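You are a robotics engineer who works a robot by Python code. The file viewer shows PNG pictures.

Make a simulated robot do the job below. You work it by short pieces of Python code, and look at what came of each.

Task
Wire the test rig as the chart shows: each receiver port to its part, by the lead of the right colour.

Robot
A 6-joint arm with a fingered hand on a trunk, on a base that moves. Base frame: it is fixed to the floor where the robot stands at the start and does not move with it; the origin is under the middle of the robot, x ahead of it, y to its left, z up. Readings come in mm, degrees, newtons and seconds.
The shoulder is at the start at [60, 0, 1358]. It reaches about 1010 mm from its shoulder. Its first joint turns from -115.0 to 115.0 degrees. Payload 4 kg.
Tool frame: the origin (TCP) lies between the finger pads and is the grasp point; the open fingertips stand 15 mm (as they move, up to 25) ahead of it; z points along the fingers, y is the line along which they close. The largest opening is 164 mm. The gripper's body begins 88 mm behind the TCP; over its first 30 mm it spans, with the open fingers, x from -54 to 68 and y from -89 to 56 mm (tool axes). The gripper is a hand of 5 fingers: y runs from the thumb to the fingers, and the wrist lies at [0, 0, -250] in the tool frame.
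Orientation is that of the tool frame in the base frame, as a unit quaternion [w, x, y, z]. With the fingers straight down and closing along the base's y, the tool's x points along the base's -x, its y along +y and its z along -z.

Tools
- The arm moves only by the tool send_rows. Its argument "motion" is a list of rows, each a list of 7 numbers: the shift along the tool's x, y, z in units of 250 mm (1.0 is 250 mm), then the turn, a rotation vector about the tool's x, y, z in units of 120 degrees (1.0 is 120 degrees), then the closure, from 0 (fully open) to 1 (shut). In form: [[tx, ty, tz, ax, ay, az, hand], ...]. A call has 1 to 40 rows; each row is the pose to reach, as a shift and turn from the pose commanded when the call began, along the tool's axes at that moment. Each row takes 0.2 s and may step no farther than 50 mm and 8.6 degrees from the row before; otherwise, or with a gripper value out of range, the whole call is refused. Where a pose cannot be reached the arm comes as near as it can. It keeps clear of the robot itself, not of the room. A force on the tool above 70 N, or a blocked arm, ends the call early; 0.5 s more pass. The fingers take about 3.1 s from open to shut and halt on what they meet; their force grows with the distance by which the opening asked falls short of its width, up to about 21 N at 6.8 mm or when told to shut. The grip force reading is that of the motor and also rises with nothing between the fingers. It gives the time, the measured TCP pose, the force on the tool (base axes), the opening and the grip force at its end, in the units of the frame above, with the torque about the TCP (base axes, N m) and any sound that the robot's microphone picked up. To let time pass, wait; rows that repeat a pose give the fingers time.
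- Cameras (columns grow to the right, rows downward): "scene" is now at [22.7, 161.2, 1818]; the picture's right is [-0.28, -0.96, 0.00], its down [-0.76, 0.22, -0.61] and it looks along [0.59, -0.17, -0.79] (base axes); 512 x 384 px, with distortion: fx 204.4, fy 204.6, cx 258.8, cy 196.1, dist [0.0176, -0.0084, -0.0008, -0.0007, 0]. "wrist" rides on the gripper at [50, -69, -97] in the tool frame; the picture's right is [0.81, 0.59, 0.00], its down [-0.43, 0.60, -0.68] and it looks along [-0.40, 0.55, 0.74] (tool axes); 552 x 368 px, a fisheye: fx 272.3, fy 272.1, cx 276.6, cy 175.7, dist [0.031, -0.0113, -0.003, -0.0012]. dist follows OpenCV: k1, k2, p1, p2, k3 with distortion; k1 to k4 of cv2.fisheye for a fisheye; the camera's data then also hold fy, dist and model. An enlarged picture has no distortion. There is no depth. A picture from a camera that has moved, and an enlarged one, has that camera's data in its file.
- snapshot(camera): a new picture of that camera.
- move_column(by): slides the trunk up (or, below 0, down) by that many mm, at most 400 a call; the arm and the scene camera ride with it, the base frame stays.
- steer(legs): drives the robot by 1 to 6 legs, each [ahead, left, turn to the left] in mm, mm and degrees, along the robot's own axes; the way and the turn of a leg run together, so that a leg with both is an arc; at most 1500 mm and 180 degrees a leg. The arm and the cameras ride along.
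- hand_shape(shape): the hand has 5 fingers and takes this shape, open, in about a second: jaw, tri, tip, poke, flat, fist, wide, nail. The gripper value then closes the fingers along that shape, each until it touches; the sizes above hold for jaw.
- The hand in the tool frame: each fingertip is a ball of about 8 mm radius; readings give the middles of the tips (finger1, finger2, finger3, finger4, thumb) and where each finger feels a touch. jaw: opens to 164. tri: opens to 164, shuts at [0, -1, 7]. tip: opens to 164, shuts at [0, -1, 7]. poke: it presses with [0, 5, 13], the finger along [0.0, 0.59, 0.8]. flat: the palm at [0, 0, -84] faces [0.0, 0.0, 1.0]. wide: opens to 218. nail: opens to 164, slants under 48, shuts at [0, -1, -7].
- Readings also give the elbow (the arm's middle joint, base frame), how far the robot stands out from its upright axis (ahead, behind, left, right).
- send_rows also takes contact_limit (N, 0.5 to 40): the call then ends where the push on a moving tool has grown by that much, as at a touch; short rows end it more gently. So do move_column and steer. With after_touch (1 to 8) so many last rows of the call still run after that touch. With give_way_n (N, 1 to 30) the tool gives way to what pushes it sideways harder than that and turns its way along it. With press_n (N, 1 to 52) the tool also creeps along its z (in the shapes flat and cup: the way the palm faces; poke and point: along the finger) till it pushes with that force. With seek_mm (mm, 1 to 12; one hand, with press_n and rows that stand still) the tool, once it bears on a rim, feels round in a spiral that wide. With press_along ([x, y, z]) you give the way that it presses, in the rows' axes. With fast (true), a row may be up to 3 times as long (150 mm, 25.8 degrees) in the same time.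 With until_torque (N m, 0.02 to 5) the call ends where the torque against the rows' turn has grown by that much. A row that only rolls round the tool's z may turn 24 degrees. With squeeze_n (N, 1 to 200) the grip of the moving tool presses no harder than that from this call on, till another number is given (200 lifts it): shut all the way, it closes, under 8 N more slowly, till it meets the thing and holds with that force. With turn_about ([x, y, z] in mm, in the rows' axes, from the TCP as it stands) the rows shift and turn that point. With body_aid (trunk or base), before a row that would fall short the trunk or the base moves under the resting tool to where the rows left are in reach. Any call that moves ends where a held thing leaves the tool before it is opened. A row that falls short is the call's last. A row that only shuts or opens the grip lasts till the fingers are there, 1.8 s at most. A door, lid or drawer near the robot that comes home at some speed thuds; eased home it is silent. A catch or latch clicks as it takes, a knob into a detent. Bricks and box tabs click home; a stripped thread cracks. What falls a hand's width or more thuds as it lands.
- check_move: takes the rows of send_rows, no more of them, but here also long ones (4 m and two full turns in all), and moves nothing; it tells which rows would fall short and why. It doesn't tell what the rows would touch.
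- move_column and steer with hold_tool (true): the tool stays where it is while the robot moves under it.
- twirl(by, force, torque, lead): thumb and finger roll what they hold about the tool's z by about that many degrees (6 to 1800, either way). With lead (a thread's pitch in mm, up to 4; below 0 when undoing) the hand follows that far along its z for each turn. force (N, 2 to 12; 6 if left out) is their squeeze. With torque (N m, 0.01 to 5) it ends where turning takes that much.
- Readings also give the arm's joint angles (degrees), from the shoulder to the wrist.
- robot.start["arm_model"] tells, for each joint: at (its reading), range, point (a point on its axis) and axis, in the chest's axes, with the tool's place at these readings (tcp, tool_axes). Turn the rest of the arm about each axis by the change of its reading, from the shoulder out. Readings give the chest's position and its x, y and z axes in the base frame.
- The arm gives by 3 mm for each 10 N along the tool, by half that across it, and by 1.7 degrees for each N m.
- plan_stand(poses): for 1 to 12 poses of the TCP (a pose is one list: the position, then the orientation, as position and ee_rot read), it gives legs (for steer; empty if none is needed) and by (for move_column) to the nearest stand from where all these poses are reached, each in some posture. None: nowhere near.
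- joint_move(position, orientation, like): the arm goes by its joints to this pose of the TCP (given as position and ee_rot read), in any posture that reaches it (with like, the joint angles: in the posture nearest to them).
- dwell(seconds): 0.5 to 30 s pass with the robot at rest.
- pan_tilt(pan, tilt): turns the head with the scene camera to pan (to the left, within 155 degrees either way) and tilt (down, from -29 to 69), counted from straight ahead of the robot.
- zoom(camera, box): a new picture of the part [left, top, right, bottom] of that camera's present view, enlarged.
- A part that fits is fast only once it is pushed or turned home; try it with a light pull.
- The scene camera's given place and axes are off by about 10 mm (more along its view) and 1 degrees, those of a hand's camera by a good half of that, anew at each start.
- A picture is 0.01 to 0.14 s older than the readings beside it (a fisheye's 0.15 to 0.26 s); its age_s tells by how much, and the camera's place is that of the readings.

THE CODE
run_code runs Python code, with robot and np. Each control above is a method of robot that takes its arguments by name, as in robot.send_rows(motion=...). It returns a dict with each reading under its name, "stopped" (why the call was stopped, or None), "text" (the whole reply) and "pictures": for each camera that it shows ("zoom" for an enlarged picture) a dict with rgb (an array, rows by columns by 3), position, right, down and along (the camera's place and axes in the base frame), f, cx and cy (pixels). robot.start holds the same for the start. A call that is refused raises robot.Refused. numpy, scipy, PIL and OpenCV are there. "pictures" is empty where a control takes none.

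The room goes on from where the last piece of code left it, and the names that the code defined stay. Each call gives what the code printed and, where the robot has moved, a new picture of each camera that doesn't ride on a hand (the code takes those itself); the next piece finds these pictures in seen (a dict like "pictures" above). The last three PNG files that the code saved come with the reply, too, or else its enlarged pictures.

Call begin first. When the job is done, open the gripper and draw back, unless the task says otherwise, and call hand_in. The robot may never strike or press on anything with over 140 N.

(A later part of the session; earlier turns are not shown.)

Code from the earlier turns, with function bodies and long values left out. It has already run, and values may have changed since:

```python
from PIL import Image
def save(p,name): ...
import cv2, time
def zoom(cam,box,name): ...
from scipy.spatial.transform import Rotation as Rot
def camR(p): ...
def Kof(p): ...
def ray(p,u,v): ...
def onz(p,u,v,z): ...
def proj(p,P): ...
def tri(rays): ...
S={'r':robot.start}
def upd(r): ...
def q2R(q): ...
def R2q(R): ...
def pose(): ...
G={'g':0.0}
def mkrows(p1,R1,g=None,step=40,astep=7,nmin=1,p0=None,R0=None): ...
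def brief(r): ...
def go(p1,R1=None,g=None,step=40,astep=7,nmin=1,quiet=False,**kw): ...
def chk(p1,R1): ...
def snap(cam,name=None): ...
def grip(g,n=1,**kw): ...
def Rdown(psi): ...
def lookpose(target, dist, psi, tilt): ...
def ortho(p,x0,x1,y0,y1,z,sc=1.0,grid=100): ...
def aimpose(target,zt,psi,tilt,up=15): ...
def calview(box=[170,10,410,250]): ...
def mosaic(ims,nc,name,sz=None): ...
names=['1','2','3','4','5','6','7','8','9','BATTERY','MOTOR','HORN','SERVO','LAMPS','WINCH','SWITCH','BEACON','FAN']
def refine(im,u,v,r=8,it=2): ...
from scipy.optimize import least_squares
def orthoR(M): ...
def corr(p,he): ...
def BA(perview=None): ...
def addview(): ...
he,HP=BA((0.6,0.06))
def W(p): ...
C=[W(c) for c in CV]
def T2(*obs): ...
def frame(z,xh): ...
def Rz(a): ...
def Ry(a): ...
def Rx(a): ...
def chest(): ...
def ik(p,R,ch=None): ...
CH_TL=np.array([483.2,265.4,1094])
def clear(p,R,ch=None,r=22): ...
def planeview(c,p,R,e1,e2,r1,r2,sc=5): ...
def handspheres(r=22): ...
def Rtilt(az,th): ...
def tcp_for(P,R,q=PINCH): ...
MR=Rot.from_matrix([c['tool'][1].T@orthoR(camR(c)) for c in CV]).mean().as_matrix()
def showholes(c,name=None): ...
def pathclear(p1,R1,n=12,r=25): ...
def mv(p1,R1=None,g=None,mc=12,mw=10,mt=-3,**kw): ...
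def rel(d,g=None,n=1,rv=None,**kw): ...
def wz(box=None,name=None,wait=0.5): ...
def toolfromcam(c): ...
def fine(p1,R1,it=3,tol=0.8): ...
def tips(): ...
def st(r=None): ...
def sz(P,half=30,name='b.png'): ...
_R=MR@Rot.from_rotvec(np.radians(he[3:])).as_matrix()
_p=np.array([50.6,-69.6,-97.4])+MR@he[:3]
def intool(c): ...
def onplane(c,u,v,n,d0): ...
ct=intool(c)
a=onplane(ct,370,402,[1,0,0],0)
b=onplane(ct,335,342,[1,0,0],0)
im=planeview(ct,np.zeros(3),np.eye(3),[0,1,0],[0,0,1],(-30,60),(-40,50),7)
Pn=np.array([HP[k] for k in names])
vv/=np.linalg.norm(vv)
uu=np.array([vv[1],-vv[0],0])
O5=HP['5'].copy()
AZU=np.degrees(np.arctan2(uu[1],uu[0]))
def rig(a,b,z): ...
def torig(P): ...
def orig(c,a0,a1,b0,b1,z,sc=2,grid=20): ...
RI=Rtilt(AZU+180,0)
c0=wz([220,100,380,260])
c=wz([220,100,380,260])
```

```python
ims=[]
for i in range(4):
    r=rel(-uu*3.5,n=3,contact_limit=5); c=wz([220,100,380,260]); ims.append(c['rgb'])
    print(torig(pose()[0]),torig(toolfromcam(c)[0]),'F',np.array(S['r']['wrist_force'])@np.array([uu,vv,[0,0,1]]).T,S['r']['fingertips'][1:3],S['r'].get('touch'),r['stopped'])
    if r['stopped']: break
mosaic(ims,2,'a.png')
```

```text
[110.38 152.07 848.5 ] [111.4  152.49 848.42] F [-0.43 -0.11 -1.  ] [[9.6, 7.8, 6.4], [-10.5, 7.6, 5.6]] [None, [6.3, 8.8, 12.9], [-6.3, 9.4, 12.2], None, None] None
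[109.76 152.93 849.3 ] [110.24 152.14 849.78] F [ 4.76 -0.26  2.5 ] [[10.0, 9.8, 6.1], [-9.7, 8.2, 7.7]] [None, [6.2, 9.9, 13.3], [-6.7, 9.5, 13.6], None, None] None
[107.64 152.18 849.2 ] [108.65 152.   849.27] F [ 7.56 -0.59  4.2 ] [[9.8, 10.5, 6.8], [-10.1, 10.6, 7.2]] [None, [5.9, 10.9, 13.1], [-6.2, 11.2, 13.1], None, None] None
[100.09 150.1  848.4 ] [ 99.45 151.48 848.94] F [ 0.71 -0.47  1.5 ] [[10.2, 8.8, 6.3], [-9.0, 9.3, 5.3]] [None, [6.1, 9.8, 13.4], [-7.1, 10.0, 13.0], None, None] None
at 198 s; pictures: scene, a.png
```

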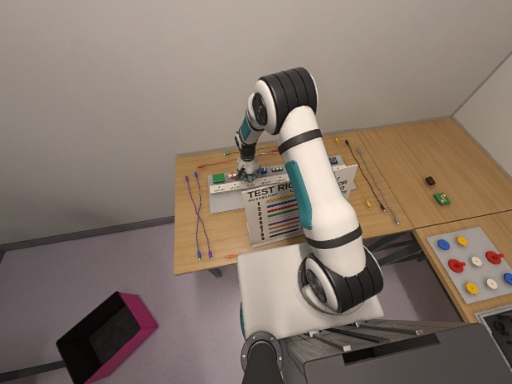

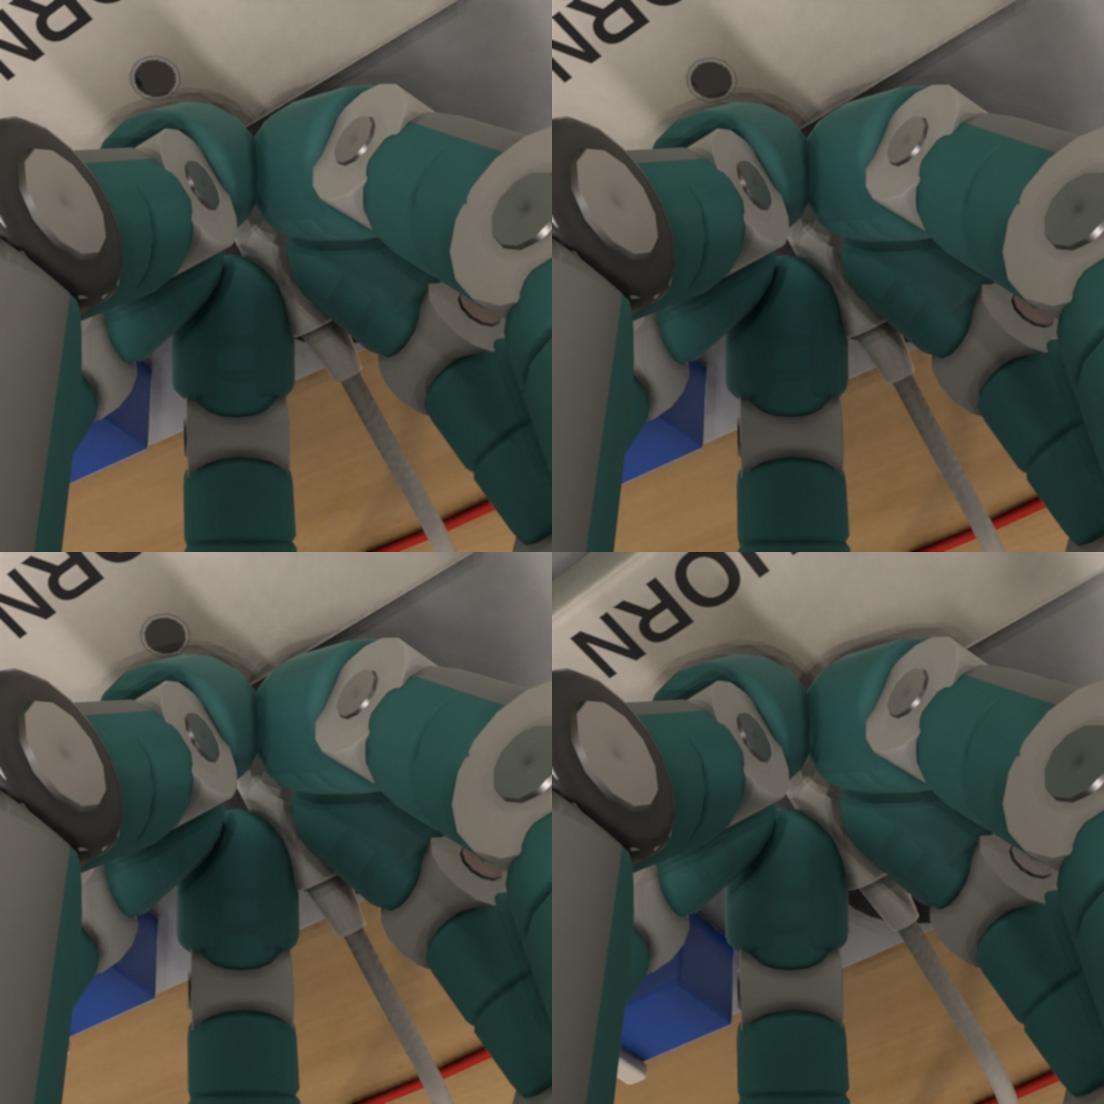

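```python
def Frig(): return np.array(S['r']['wrist_force'])@np.array([uu,vv,[0,0,1]]).T
def rep(c=None):
    t=np.array(S['r']['fingertips']); 
    print('tcp',torig(pose()[0]),'F',Frig(),'f2/3',t[1],t[2],'touch',S['r'].get('touch'),'gap',S['r']['finger_gap'],'ff',S['r']['finger_force'],S['r']['stopped'] or '')
rel([0,0,4]); rel(uu*16,n=3); r=rel([0,0,-10],n=5,contact_limit=4); rep()
ims=[]
for da,dz in [(-4,0),(-2.5,1.5),(-2.5,2.0),(-3,2.0)]:
    r=rel(uu*da+[0,0,dz],n=3,contact_limit=7); c=wz([220,100,380,260]); ims.append(c['rgb']); rep()
    if r['stopped']: break
mosaic(ims,2,'a.png')
```

```text
tcp [115.83 151.24 843.2 ] F [-0.94 -0.09 -0.8 ] f2/3 [9.1 8.9 7.9] [-9.   9.3  5.3] touch [None, [5.5, 9.3, 12.8], [-5.8, 10.1, 13.1], None, None] gap 10.1 ff 0.1 
tcp [112.96 152.61 840.8 ] F [-0.52 -0.5  -1.1 ] f2/3 [9.1 8.9 7.9] [-10.    9.3   7.7] touch [None, [5.9, 9.8, 12.9], [-6.0, 10.0, 13.1], None, None] gap 10.0 ff 0.0 
tcp [111.28 151.97 843.3 ] F [1.75 0.01 1.1 ] f2/3 [9.1 8.9 7.9] [-10.    9.3   7.7] touch [None, [6.0, 9.9, 13.2], [-5.7, 10.2, 13.1], None, None] gap 10.0 ff 0.1 
tcp [107.11 153.02 845.2 ] F [ 3.3  -1.26 -1.4 ] f2/3 [ 7.3 10.7  7.6] [-9.7  6.2  5.2] touch [None, [5.2, 13.6, 15.6], [-6.0, 7.5, 11.9], None, None] gap 10.2 ff 0.0 
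tcp [104.48 152.28 847.2 ] F [-0.03  0.31 -0.8 ] f2/3 [ 7.3 11.3  7.1] [-8.3 10.   6.8] touch None gap 9.9 ff 0.1
at 207 s; pictures: scene, a.png
```

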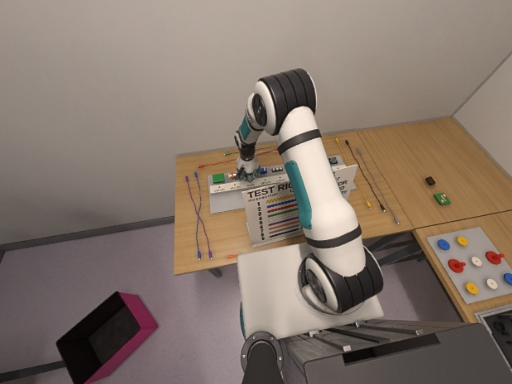

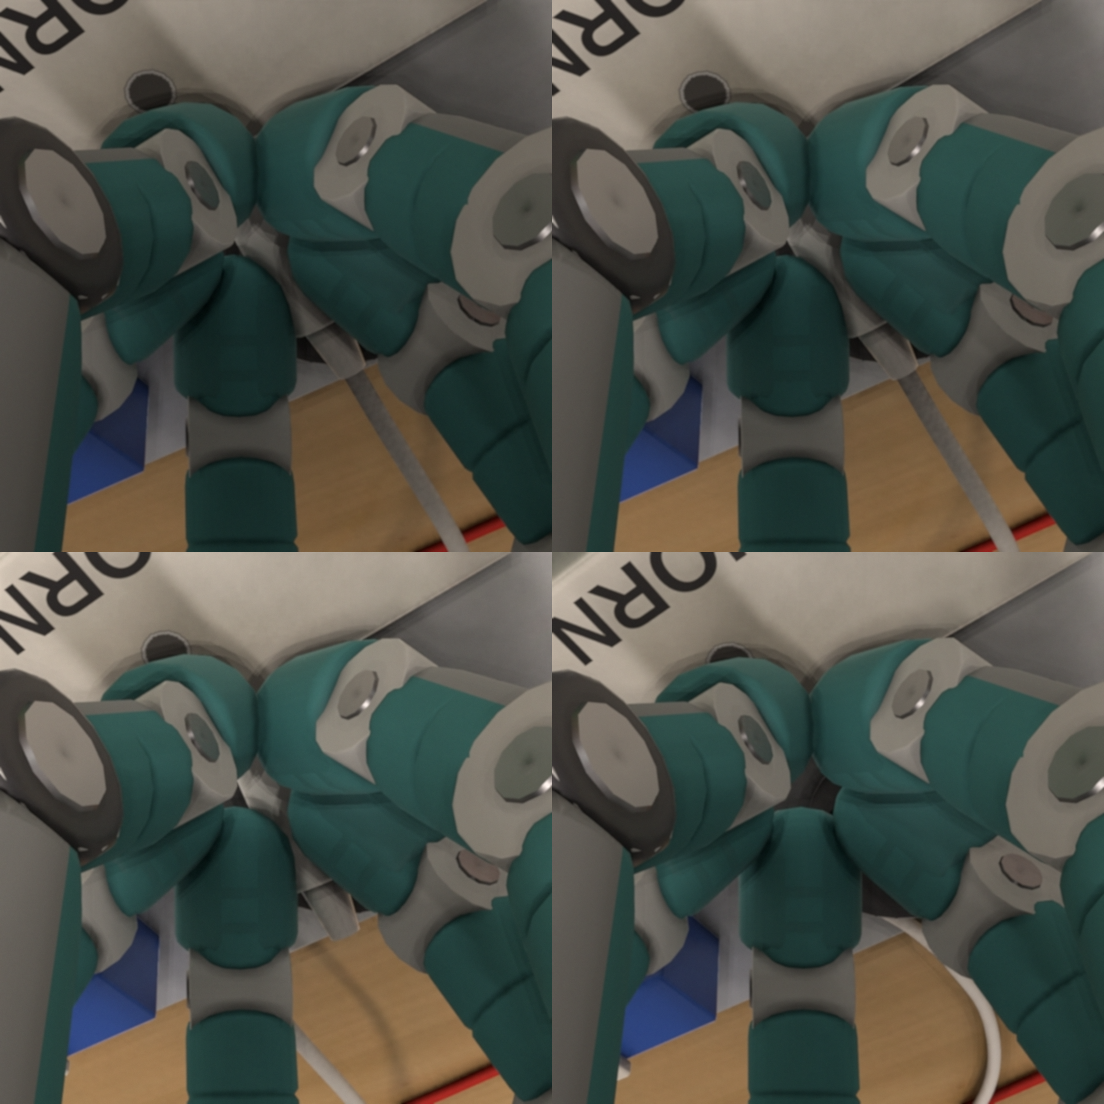

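```python
rel([0,0,30],n=3); rel([0,0,60],g=0.3,n=6); grip(0.3,2)
mv(rig(120,230,950),RI)
c=wz([170,20,410,260],'a.png'); zs=sz(rig(150,120,810),45)
```

```text
at 212 s; pictures: scene, a.png, b.png
```

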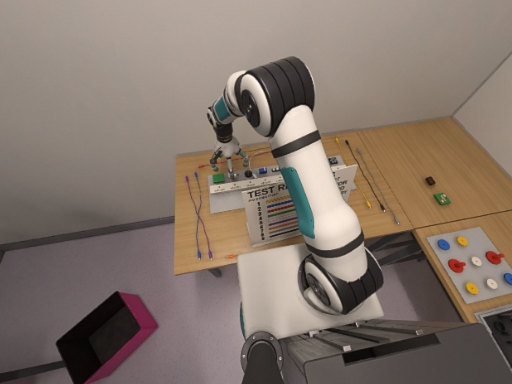

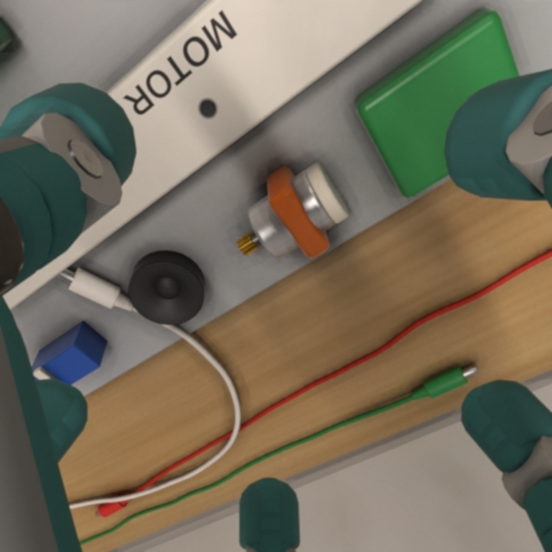

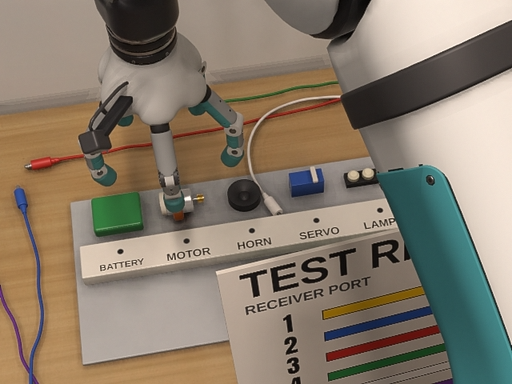

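```python
grip(0,2)
mv(rig(120,150,960),RI)
cA=wz([170,10,410,250])
mv(rig(150,120,960),Rtilt(100,0))
cB=wz([170,10,410,250])
mosaic([orig(cA,90,330,-40,220,804,2.5),orig(cB,90,330,-40,220,804,2.5)],2,'a.png')
mosaic([cA['rgb'],cB['rgb']],2,'b.png')
```

```text
at 219 s; pictures: scene, a.png, b.png
```

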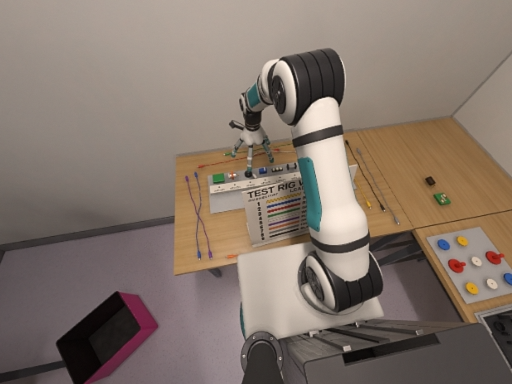

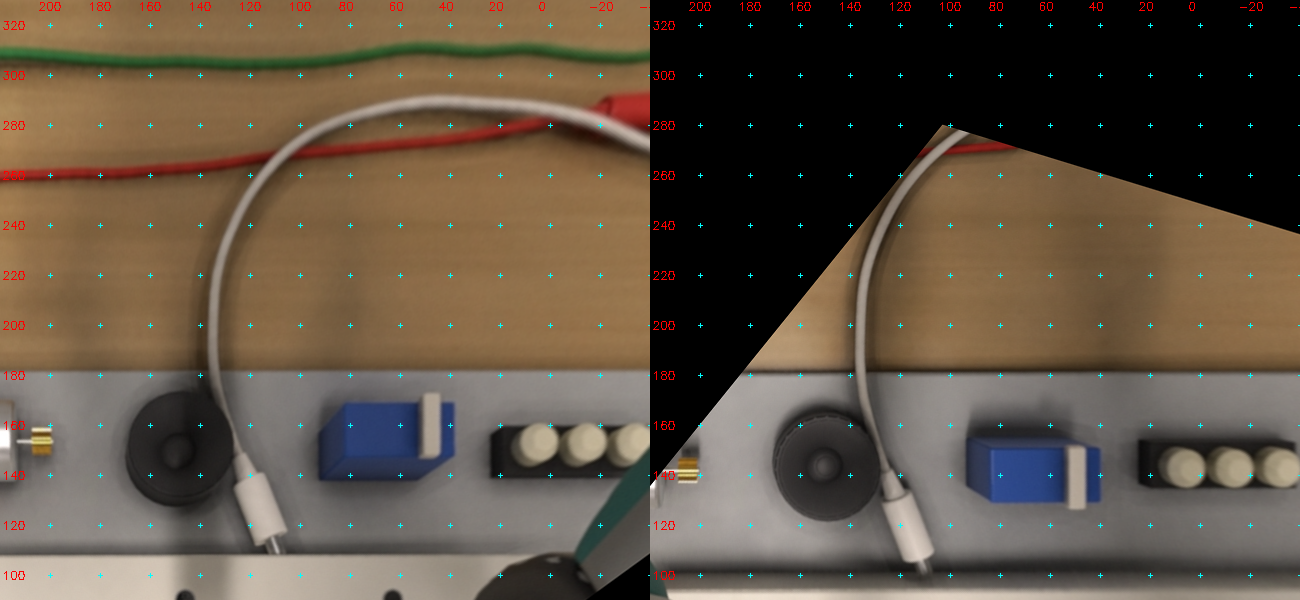

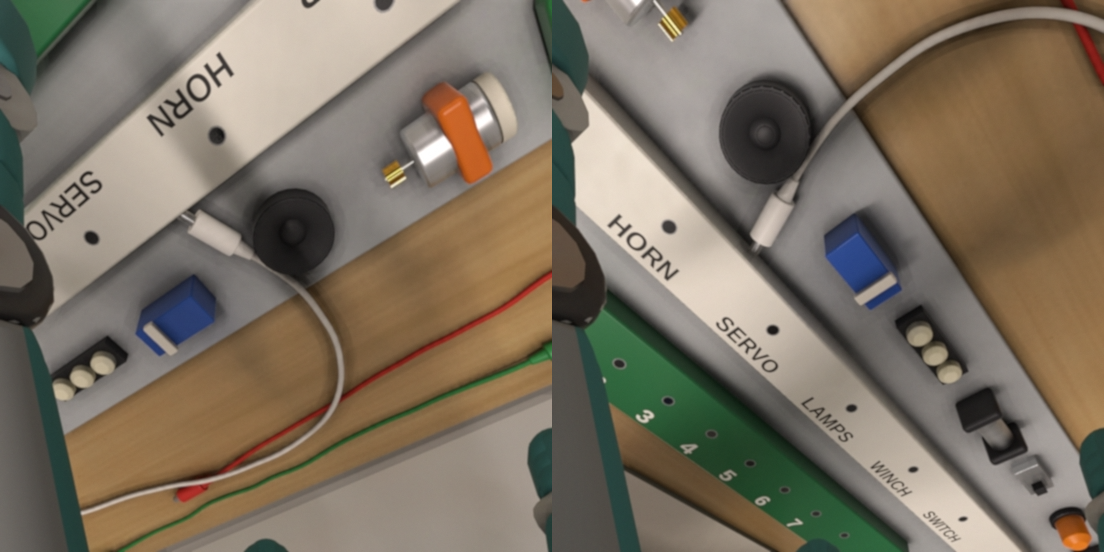

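```python
Rc=Rdown(AZU+180-3)
mv(rig(214,135,900),Rc,g=0.82)
mv(rig(214,135,835),Rc); print(fine(rig(214,135,826),Rc))
r=rel([0,0,-16],n=16,contact_limit=2.0); upd(robot.dwell(seconds=0.5)); rep(); print(tips()[:,2])
c0=wz([220,100,380,260])
grip(1.0,3); c1=wz([220,100,380,260]); rep(); st()
mosaic([c0['rgb'],c1['rgb']],2,'a.png')
```

```text
[-0.12  0.65  0.9 ]
tcp [215.49 136.25 818.6 ] F [-0.56  0.23  1.2 ] f2/3 [12.6 18.3  6.7] [-12.8  19.2   6.8] touch None gap 29.2 ff 0.2 
[811.84 811.93 811.78 811.16 811.8 ]
tcp [216.26 136.48 822.8 ] F [-0.57 -1.61  7.7 ] f2/3 [ 2.8  7.4 11.1] [-6.6  6.3 11.3] touch None gap 0.0 ff 21.0 
pos [832.7, 276.6, 822.8] F [-0.2, -1.7, 7.7] gap 0.0 ff 21.0 
 tips [[7.0, -0.5, 10.8], [2.8, 7.4, 11.1], [-6.6, 6.3, 11.3], [-8.1, -2.7, 11.3], [-0.4, -7.7, 10.0]] 
 touch None
at 234 s; pictures: scene, a.png
```

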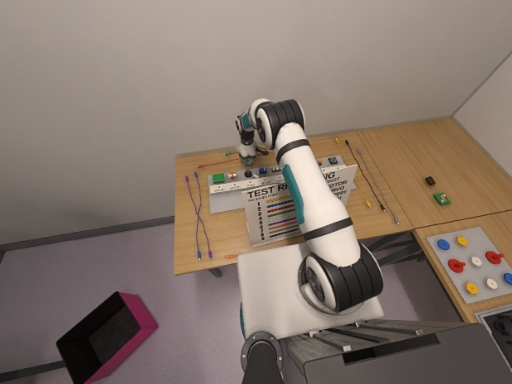

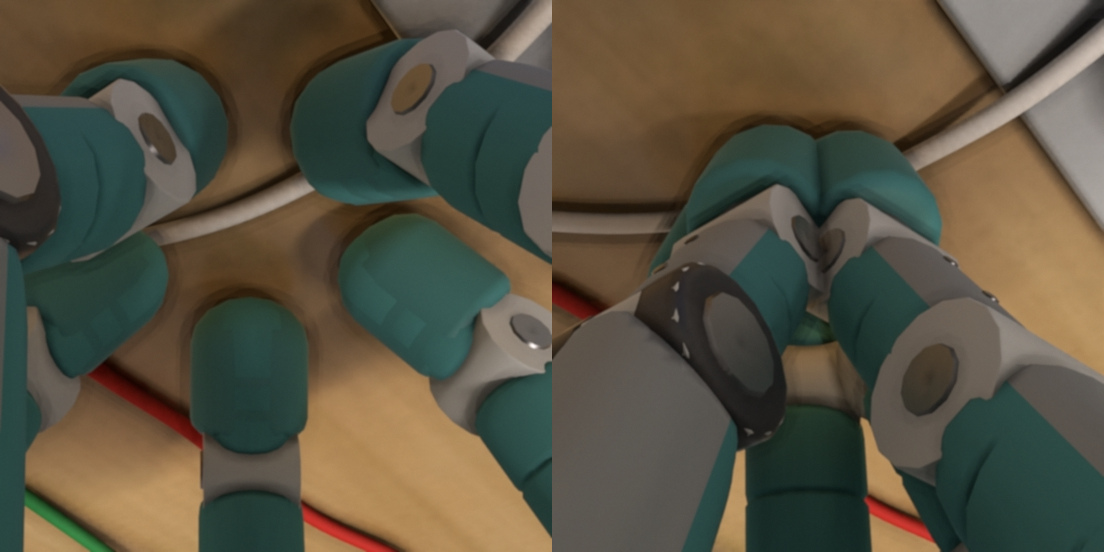

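```python
rel([0,0,25],n=5); c1=wz([200,60,400,260],'a.png'); rep()
```

```text
tcp [215.49 136.25 842.9 ] F [-0.25  0.26  0.1 ] f2/3 [ 4.1  9.  10.8] [-6.3  6.4 10.7] touch None gap 0.0 ff 21.0
at 238 s; pictures: scene, a.png
```

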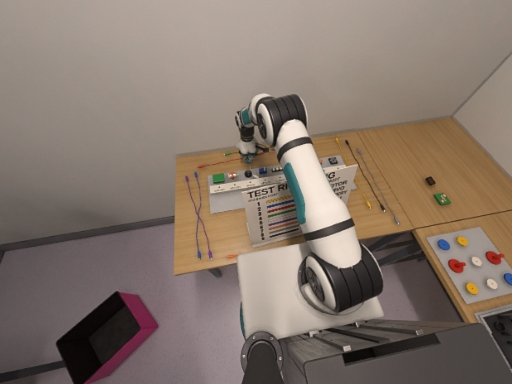

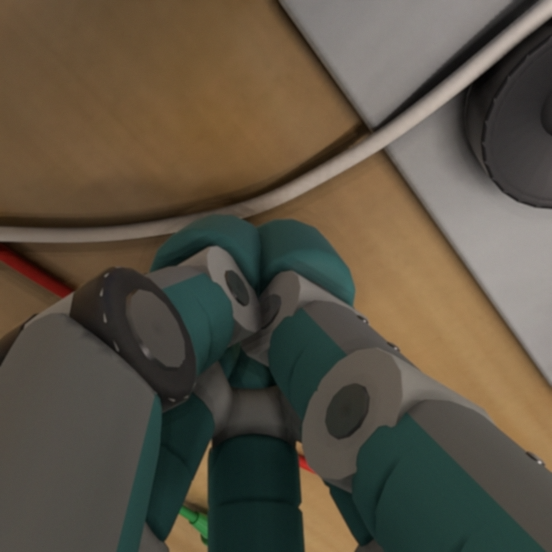

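```python
rel([0,0,60],g=0.5,n=5); grip(0.5,2)
mv(rig(200,0,960),Rtilt(AZU+180,0))
mv(rig(220,-150,960),Rtilt(AZU-90,0))
c=wz([190,20,400,230],'a.png')
Image.fromarray(orig(c,180,340,-280,-100,806.5,4,10)).save('b.png')
```

```text
at 249 s; pictures: scene, a.png, b.png
```

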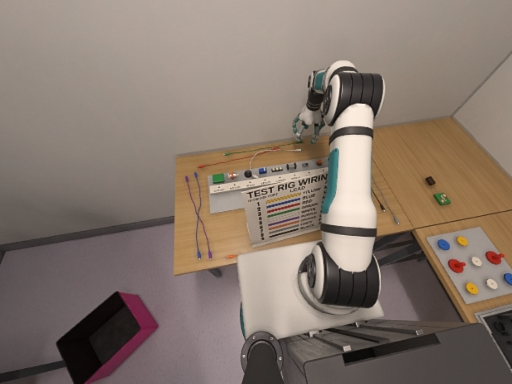

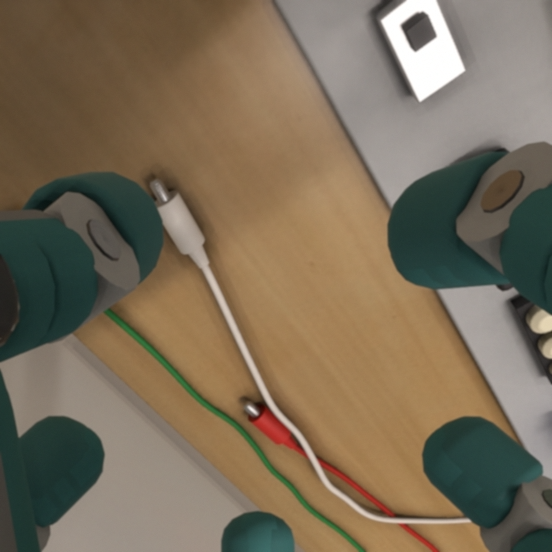

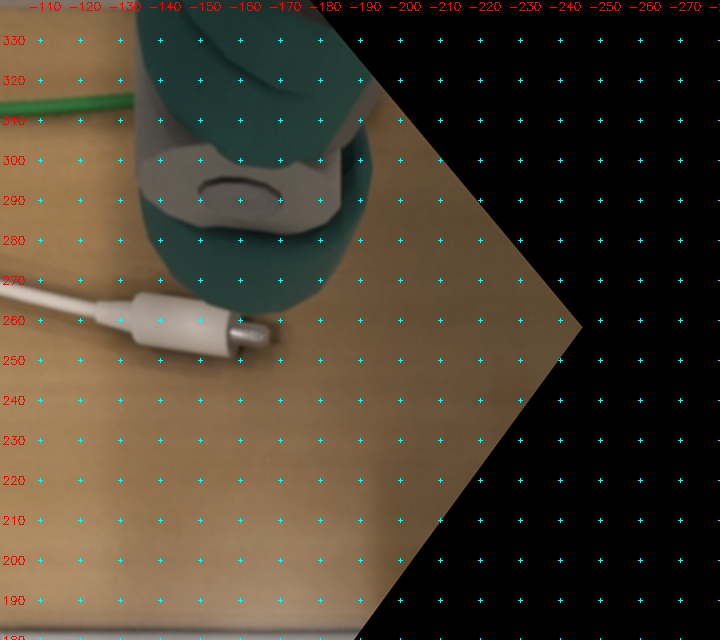

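```python
def rr(g): return 90-83*g
def qg(g): return np.array([0,0.81*rr(g),6.7])
def hover(P,az,th,g=0.78,h=25):
    R=Rtilt(az,th); mv(tcp_for(P+[0,0,110],R,qg(g)),R,g=g); mv(tcp_for(P+[0,0,h],R,qg(g)),R); return R
def lookplug(P,z=806.5,half=35,name='a.png',box=[200,60,400,260]):
    c=wz(box); a,b,_=torig(P); a=round(a/10)*10; b=round(b/10)*10
    im=orig(c,a-half,a+half,b-half,b+half,z,552/(2*half),10)
    mosaic([c['rgb'],im[:552,:552]],2,name); return c
Pw=rig(261.5,-126,808.5); azw=AZU-98
Rw=hover(Pw,azw,45)
c=lookplug(Pw); print(torig(tips()[1:3].mean(0)))
```

```text
Traceback (most recent call last):
  File "code45", line 11, in <module>
    Rw=hover(Pw,azw,45)
  File "code45", line 5, in hover
    R=Rtilt(az,th); mv(tcp_for(P+[0,0,110],R,qg(g)),R,g=g); mv(tcp_for(P+[0,0,h],R,qg(g)),R); return R
                    ~~^^^^^^^^^^^^^^^^^^^^^^^^^^^^^^^^^^^^
  File "code28", line 15, in mv
    if c is None or c['m']<1.5 or c['chart']<mc or c['wall']<mw or c['table']<mt: raise RuntimeError(f'unsafe path {c}')
                                                                                  ^^^^^^^^^^^^^^^^^^^^^^^^^^^^^^^^^^^^^^
RuntimeError: unsafe path {'m': 5.8, 'chart': 105.0, 'wall': 7.0, 'table': 97.0}
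at 249 s; pictures: none, as the robot has not moved
```

```python
mv(rig(150,-330,1000),Rtilt(AZU-90,0))
s=snap('scene'); u,v=proj(s,rig(86,60,826))
zS=zoom('scene',[int(u-70),int(v-52),int(u+70),int(v+53)],'a.png')
zW=zoom('scene',[100,140,220,230],'b.png')
for k in names[9:]: print(k,proj(zS,HP[k]))
```

```text
BATTERY [ 78.94 221.72]
MOTOR [135.41 212.88]
HORN [191.3  203.99]
SERVO [246.26 195.3 ]
LAMPS [300.46 186.75]
WINCH [353.88 178.36]
SWITCH [406.56 170.07]
BEACON [458.5  161.87]
FAN [509.78 153.85]
at 251 s; pictures: scene, a.png, b.png
```

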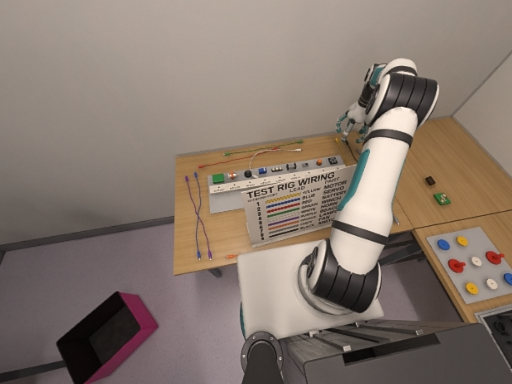

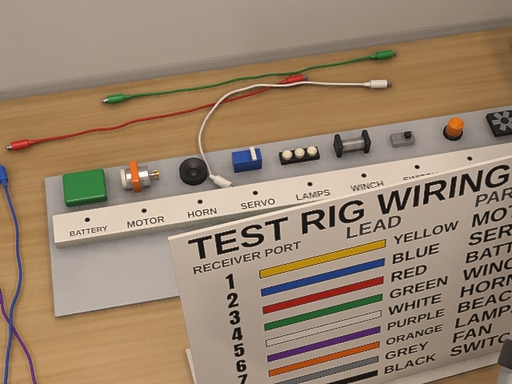

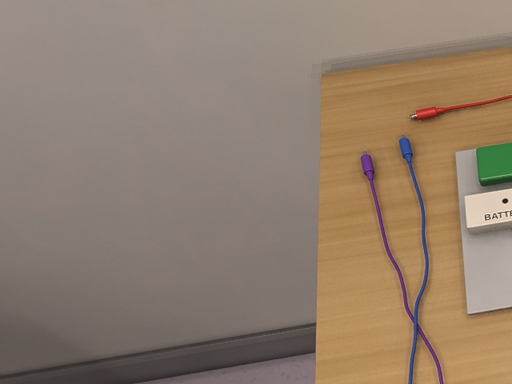

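```python
cl={'BATTERY':(87,219),'MOTOR':(144,210),'HORN':(200,201),'SERVO':(255,192),'LAMPS':(310,183),'WINCH':(364,175),'SWITCH':(417,166),'BEACON':(469,158)}
pts=[(HP[k],refine(zS['rgb'],*v,r=5) or v) for k,v in cl.items()]
pts+=[(CH_TL+[0,0,-2],(168,236)),(np.array([535.0,437,804]),(55,316))]
def res(x):
    c=corr(zS,x); return np.concatenate([np.concatenate([(proj(c,P)-uv)/0.7 for P,uv in pts]),x[:3]/10,x[3:]/1])
so=least_squares(res,np.zeros(6),loss='soft_l1'); hs=so.x; print(hs,so.fun[:-6].round(1))
def SC(p): return corr(p,hs)
cw=SC(zW)
for uv in [(315,353),(160,383)]: print('skirt bottom',torig(onz(cw,*uv,0)))
for uv in [(322,73),(510,48)]: print('table back',torig(onz(cw,*uv,799.5)))
print('table left',torig(onz(cw,316,380,799.5)))
```

```text
[-4.21 10.05  7.07  0.37 -0.44  0.12] [-0.  -0.3  0.  -0.1  0.3 -0.2  0.1 -0.2  0.3 -0.   0.1 -0.  -0.2  0.1 -0.4  0.1 -0.2  0.2  0.   0.5]
skirt bottom [347.61 816.07   0.  ]
skirt bottom [ 339.74 1122.91    0.  ]
table back [343.62 521.78 799.5 ]
table back [340.11 279.47 799.5 ]
table left [-83.16 520.8  799.5 ]
at 251 s; pictures: none, as the robot has not moved
```

```python
grip(0.78,2); azw=AZU-94
mv(rig(200,-150,960),Rtilt(AZU-90,0))
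Rw=hover(Pw,azw,45)
c=lookplug(Pw); print(torig(tips()[1:3].mean(0)),clear(*pose()))
```

```text
[ 264.81 -125.64  834.45] {'q': array([ -2.,  84.,  41., -49.,  70., -61.]), 'm': 11.1, 'chart': 55.0, 'wall': 28.0, 'table': 28.9}
at 260 s; pictures: scene, a.png
```

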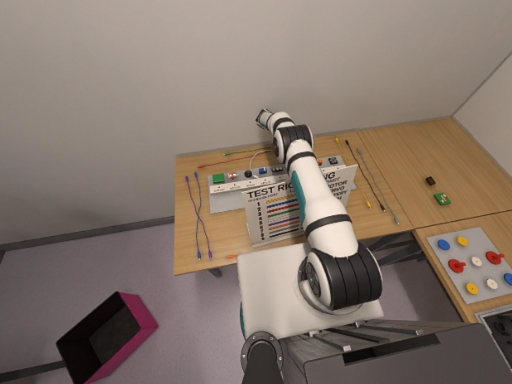

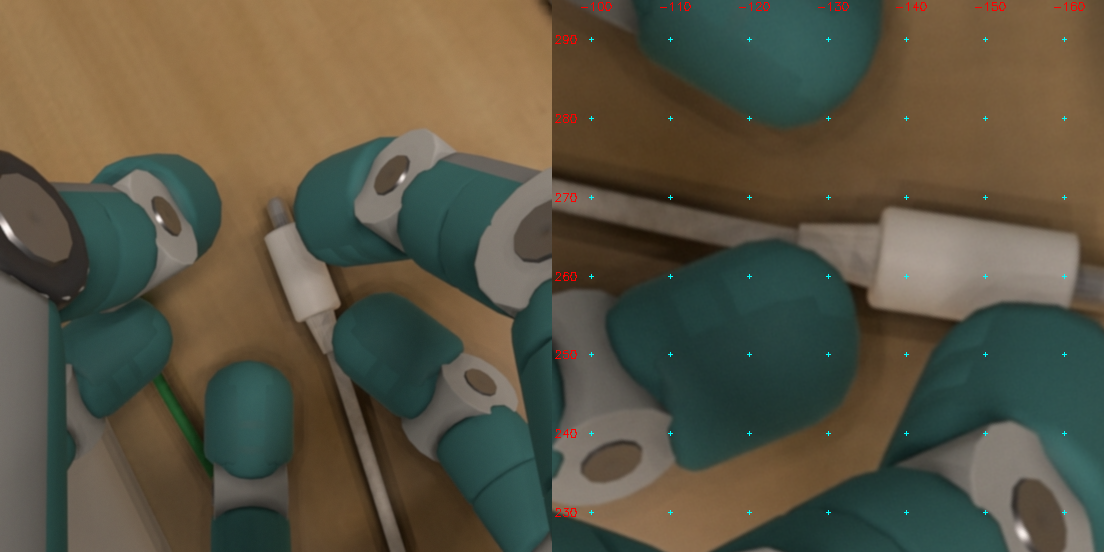

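```python
def align(c,P,g=None):
    p,R=toolfromcam(c); m=p+R@qg(G['g']); d=np.array(P)-m; d[2]=0; print('corr',d); rel(d); return m
def touchdown(maxd,lim=2.0,step=1.0):
    n=int(np.ceil(maxd/step)); r=rel([0,0,-maxd],n=min(n,40),contact_limit=lim); upd(robot.dwell(seconds=0.5)); return r['stopped']
def closeat(gf,over=1.0,dg=0.02,follow=1.0):
    g0=G['g']; n=max(1,int((gf-g0)/dg+1e-6)); p,R=pose(); dn=R.T@np.array([0,0,-over]); rows=[]
    for k in range(1,n+1):
        g=g0+(gf-g0)*k/n; d=np.array([0,follow*0.81*83*(g-g0),0])+dn*min(1,k/2); rows.append([*map(float,d/250),0,0,0,float(g)])
    rows+=[rows[-1]]*2; G['g']=gf
    return upd(robot.send_rows(motion=rows))
m=align(c,rig(263.3,-129,808))
rel([0,0,-(m[2]-815)],n=2)
print(touchdown(12)); rep(); print(torig(tips()[1:3]))
c0=wz([230,110,370,250],wait=0)
closeat(0.88); c1=wz([230,110,370,250]); rep(); print(torig(tips()[1:3]))
closeat(0.94,over=0); c2=wz([230,110,370,250]); rep(); print(torig(tips()[1:3]))
mosaic([c0['rgb'],c1['rgb'],c2['rgb']],3,'a.png')
```

```text
corr [ 1.02 -4.19  0.  ]
stopped in row 9: the force on the tool changed by as much as was asked; the commanded pose now lies on the row's line, as far along as the tool got
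tcp [ 261.39 -140.64  829.5 ] F [ 0.66 -0.25  3.3 ] f2/3 [15.5 20.1  7.1] [-15.3  21.1   6.4] touch [None, [14.2, 28.0, 11.3], [-14.9, 29.3, 11.5], None, None] gap 35.6 ff 0.0 
[[ 246.5  -130.6   810.21]
 [ 277.31 -131.43  809.96]]
tcp [ 262.25 -135.5   821.6 ] F [ 0.55 -0.74  1.8 ] f2/3 [10.2 13.8  5.9] [-9.7 13.9  5.1] touch [None, [8.7, 21.2, 11.2], [-20.0, 33.8, -1.7], None, None] gap 21.7 ff 0.0 
[[ 252.44 -129.38  807.62]
 [ 272.34 -130.03  808.12]]
tcp [ 261.27 -131.69  818.2 ] F [0.72 0.45 0.7 ] f2/3 [6.8 7.7 5. ] [-6.8  8.   5. ] touch None gap 11.5 ff 0.0 
[[ 254.6  -129.41  809.21]
 [ 268.18 -130.09  808.98]]
at 269 s; pictures: scene, a.png
```

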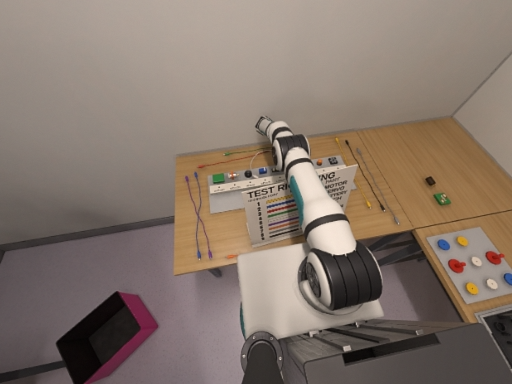

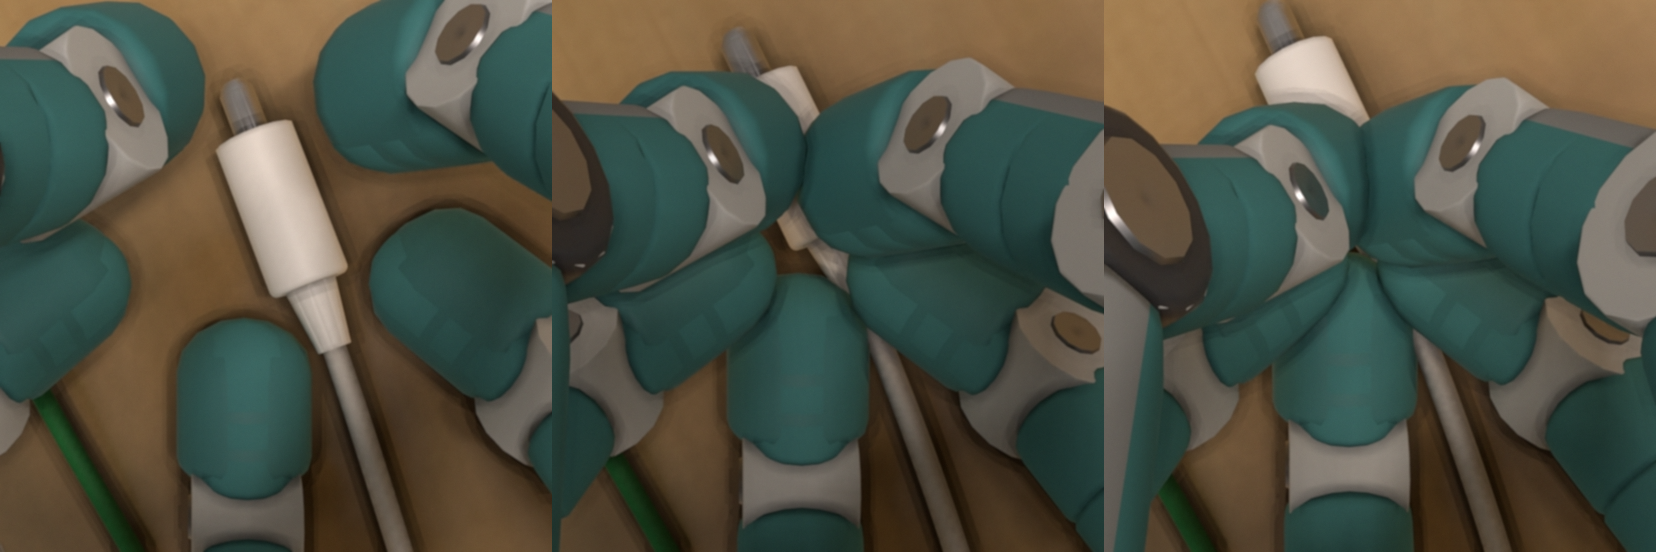

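```python
closeat(0.98,over=0); c1=wz([220,80,380,240]); rep(); st()
grip(1.0,3); c2=wz([220,80,380,240]); st()
rel([0,0,30],n=6); c3=wz([220,80,380,240]); st()
mosaic([c1['rgb'],c2['rgb'],c3['rgb']],3,'a.png')
```

```text
tcp [ 261.99 -131.24  818.  ] F [-0.62  0.45  2.8 ] f2/3 [5.9 7.  5.6] [-7.4  7.4  5.6] touch [None, None, [-17.1, 27.0, -1.9], None, None] gap 8.0 ff 15.4 
pos [936.7, 25.7, 818.0] F [-0.7, 0.3, 2.8] gap 8.0 ff 15.4 
 tips [[7.7, -3.2, 5.5], [5.9, 7.0, 5.6], [-7.4, 7.4, 5.6], [-7.7, -3.5, 4.5], [-0.3, -9.6, 5.4]] 
 touch [None, None, [-17.1, 27.0, -1.9], None, None] 
pos [936.6, 25.7, 817.9] F [0.2, -0.6, 1.5] gap 7.9 ff 21.7 
 tips [[7.7, -3.2, 5.5], [5.9, 7.0, 5.6], [-7.4, 7.4, 5.6], [-7.7, -3.5, 4.5], [-0.3, -9.6, 5.4]] 
 touch [None, [16.0, 27.8, -3.3], [-17.3, 26.6, -3.0], None, None] 
pos [936.8, 26.1, 847.3] F [0.2, 0.4, 0.0] gap 0.0 ff 21.3 
 tips [[5.9, 1.9, 11.2], [5.1, 10.1, 7.5], [-5.6, 9.5, 7.4], [-6.1, 0.5, 9.7], [-0.3, -7.4, 8.5]] 
 touch None
at 279 s; pictures: scene, a.png
```

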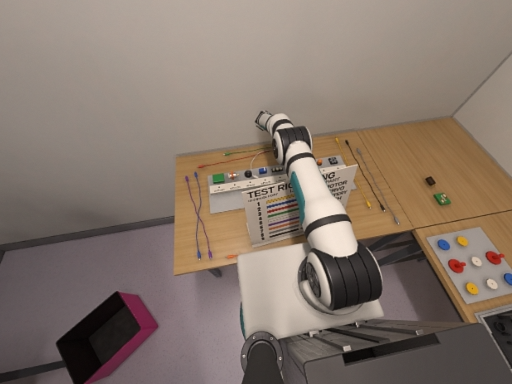

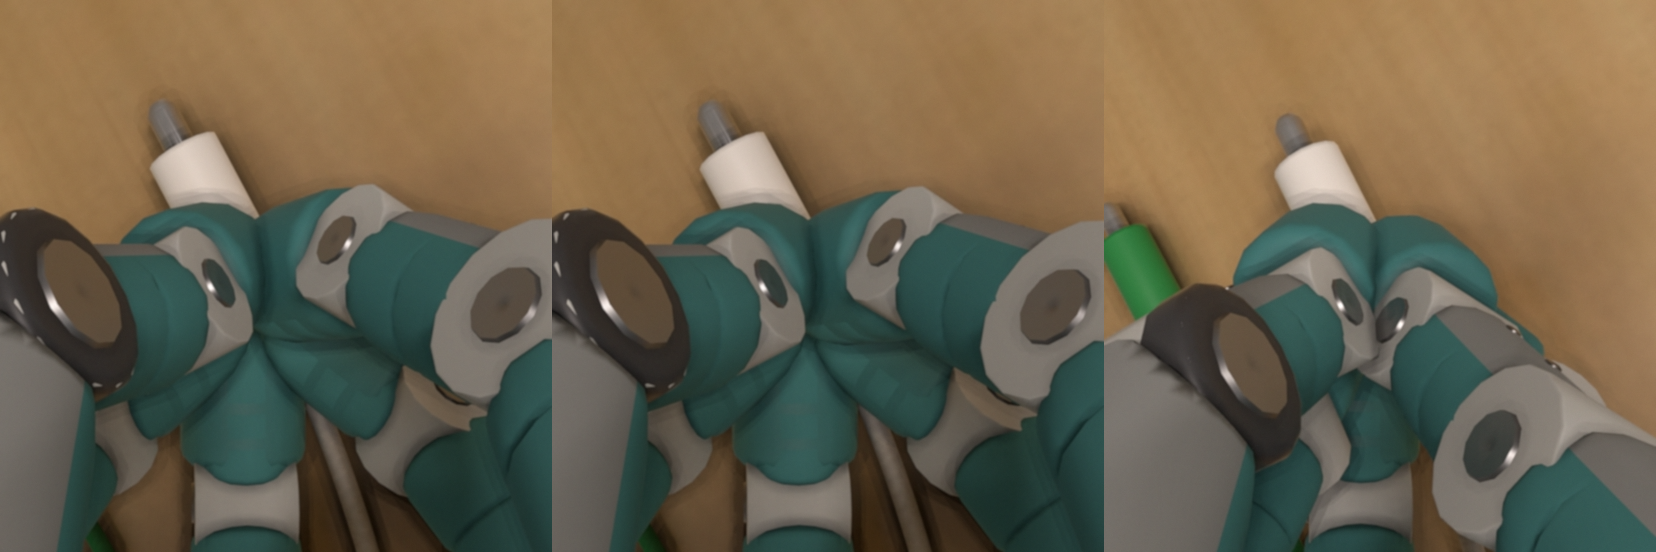

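```python
rel([0,0,50],n=5); c1=wz([220,80,380,240])
R=Rtilt(AZU-94,0); mv(rig(240,-60,940),R,astep=5); c2=wz([220,80,380,240]); st()
mv(rig(220,60,1000),R); c3=wz([220,80,380,240])
mosaic([c1['rgb'],c2['rgb'],c3['rgb']],3,'a.png'); zs=sz(tips()[1],40)
```

```text
pos [902.2, 89.5, 941.6] F [-0.1, -0.7, 0.6] gap 0.0 ff 20.3 
 tips [[5.9, 1.9, 11.2], [5.1, 10.1, 7.5], [-5.6, 9.5, 7.4], [-6.1, 0.5, 9.7], [-0.3, -7.4, 8.5]] 
 touch None
at 290 s; pictures: scene, a.png, b.png
```

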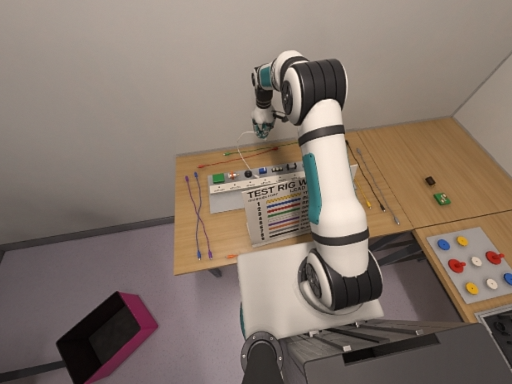

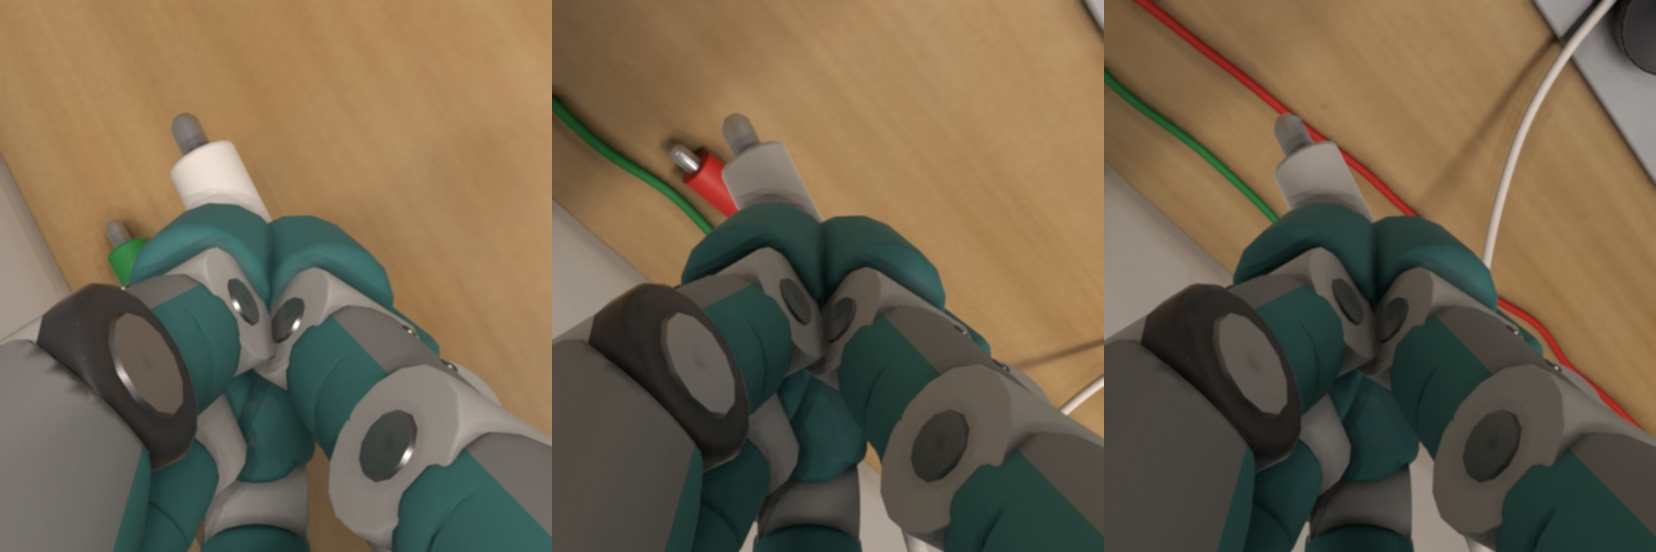

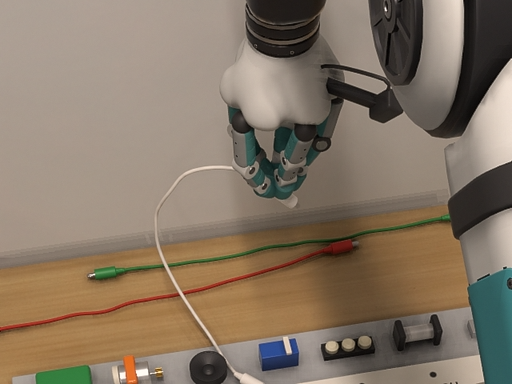

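```python
ct=intool(c3)
print('x=0 plane: tip ball',onplane(ct,186,128,[1,0,0],0),'front face',onplane(ct,204,166,[1,0,0],0))
zs2=SC(sz(tips()[1]+[0,-10,-10],12,'a.png'))
p,R=toolfromcam(c3)
print(torig(zs2['position']), R.T@(zs2['position']-p))
im=planeview(zs2,p,R,[0,1,0],[0,0,1],(-50,60),(-50,60),6); Image.fromarray(im).save('b.png')
```

```text
x=0 plane: tip ball [  0.   -18.49  38.08] front face [  0.   -13.21  32.69]
[-482.25  208.28 1661.45] [ 712.25   96.08 -659.97]
at 292 s; pictures: a.png, b.png
```

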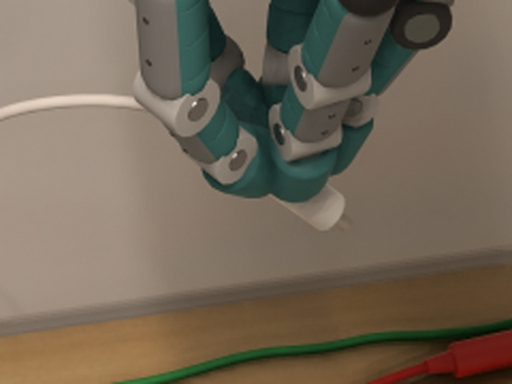

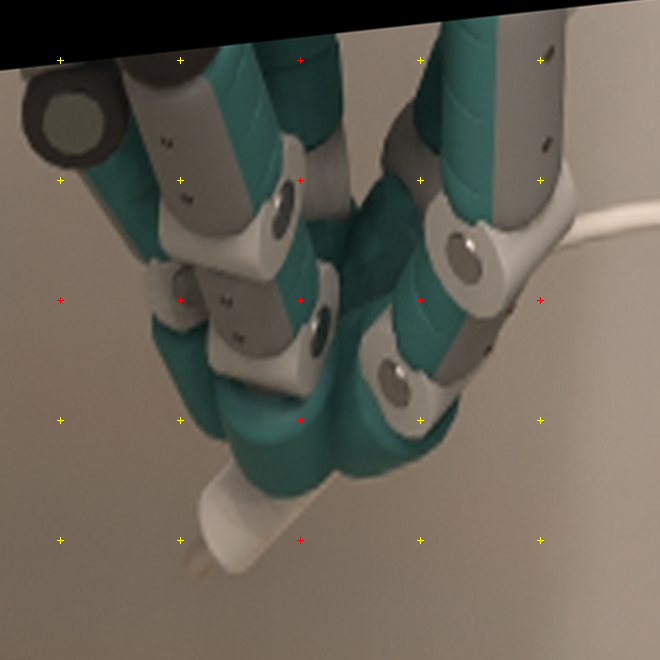

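```python
mv(rig(170,70,1070),R,step=25)
r=upd(robot.move_column(by=150)); brief(r)
upd(robot.dwell(seconds=1.5))
zs=sz(rig(170,120,1000),90,'a.png')
```

```text
t 298.6 pos [802.1, 201.6, 1219.5] F [0.4, -0.1, -0.7] gap 0.0 ff 21.1 J [-4.5, 35.1, 0.0, 84.3, -0.2, 60.7, -82.1]
at 301 s; pictures: scene, a.png
```

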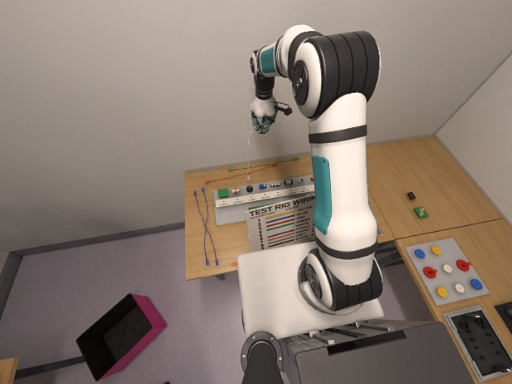

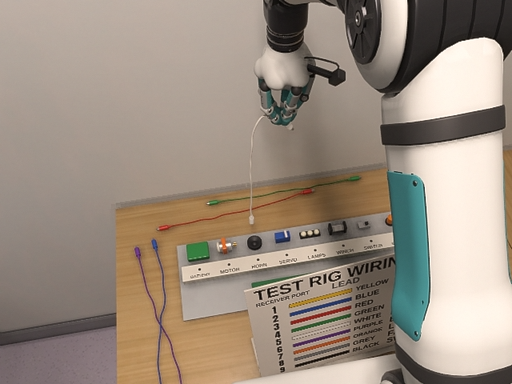

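```python
cw=wz([250,0,350,100],'a.png',wait=2)
zs=SC(sz(rig(170,125,850),24,'b.png'))
```

```text
at 305 s; pictures: scene, a.png, b.png
```

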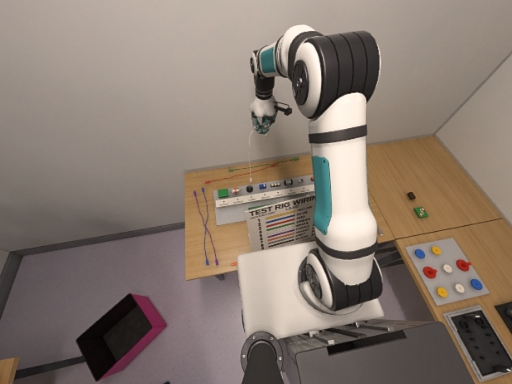

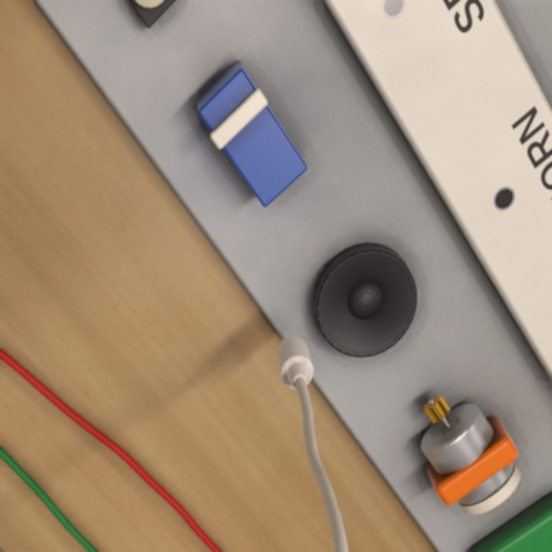

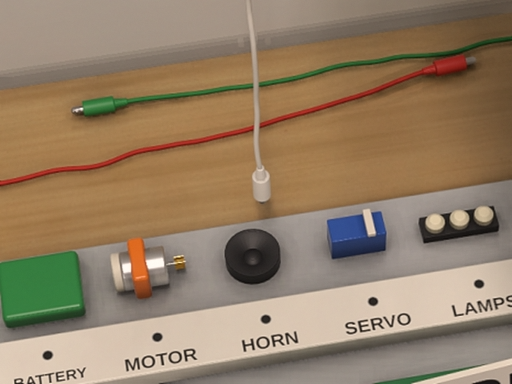

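```python
print(torig(tri([ray(cw,297,369),ray(zs,261,174)])[0]),tri([ray(cw,297,369),ray(zs,261,174)])[1])
print('scene hole check',proj(zs,HP['HORN']),'wrist',proj(cw,HP['HORN']))
ims=[]
for i in range(6):
    c=wz([270,30,340,100],wait=0.5); ims.append(c['rgb'][200:400,150:400])
mosaic(ims,6,'a.png')
```

```text
[176.26 137.6  871.22] [0.049267117924502946, 0.049267117924481935]
scene hole check [264.79 319.85] wrist [506.89 196.17]
at 312 s; pictures: scene, a.png
```

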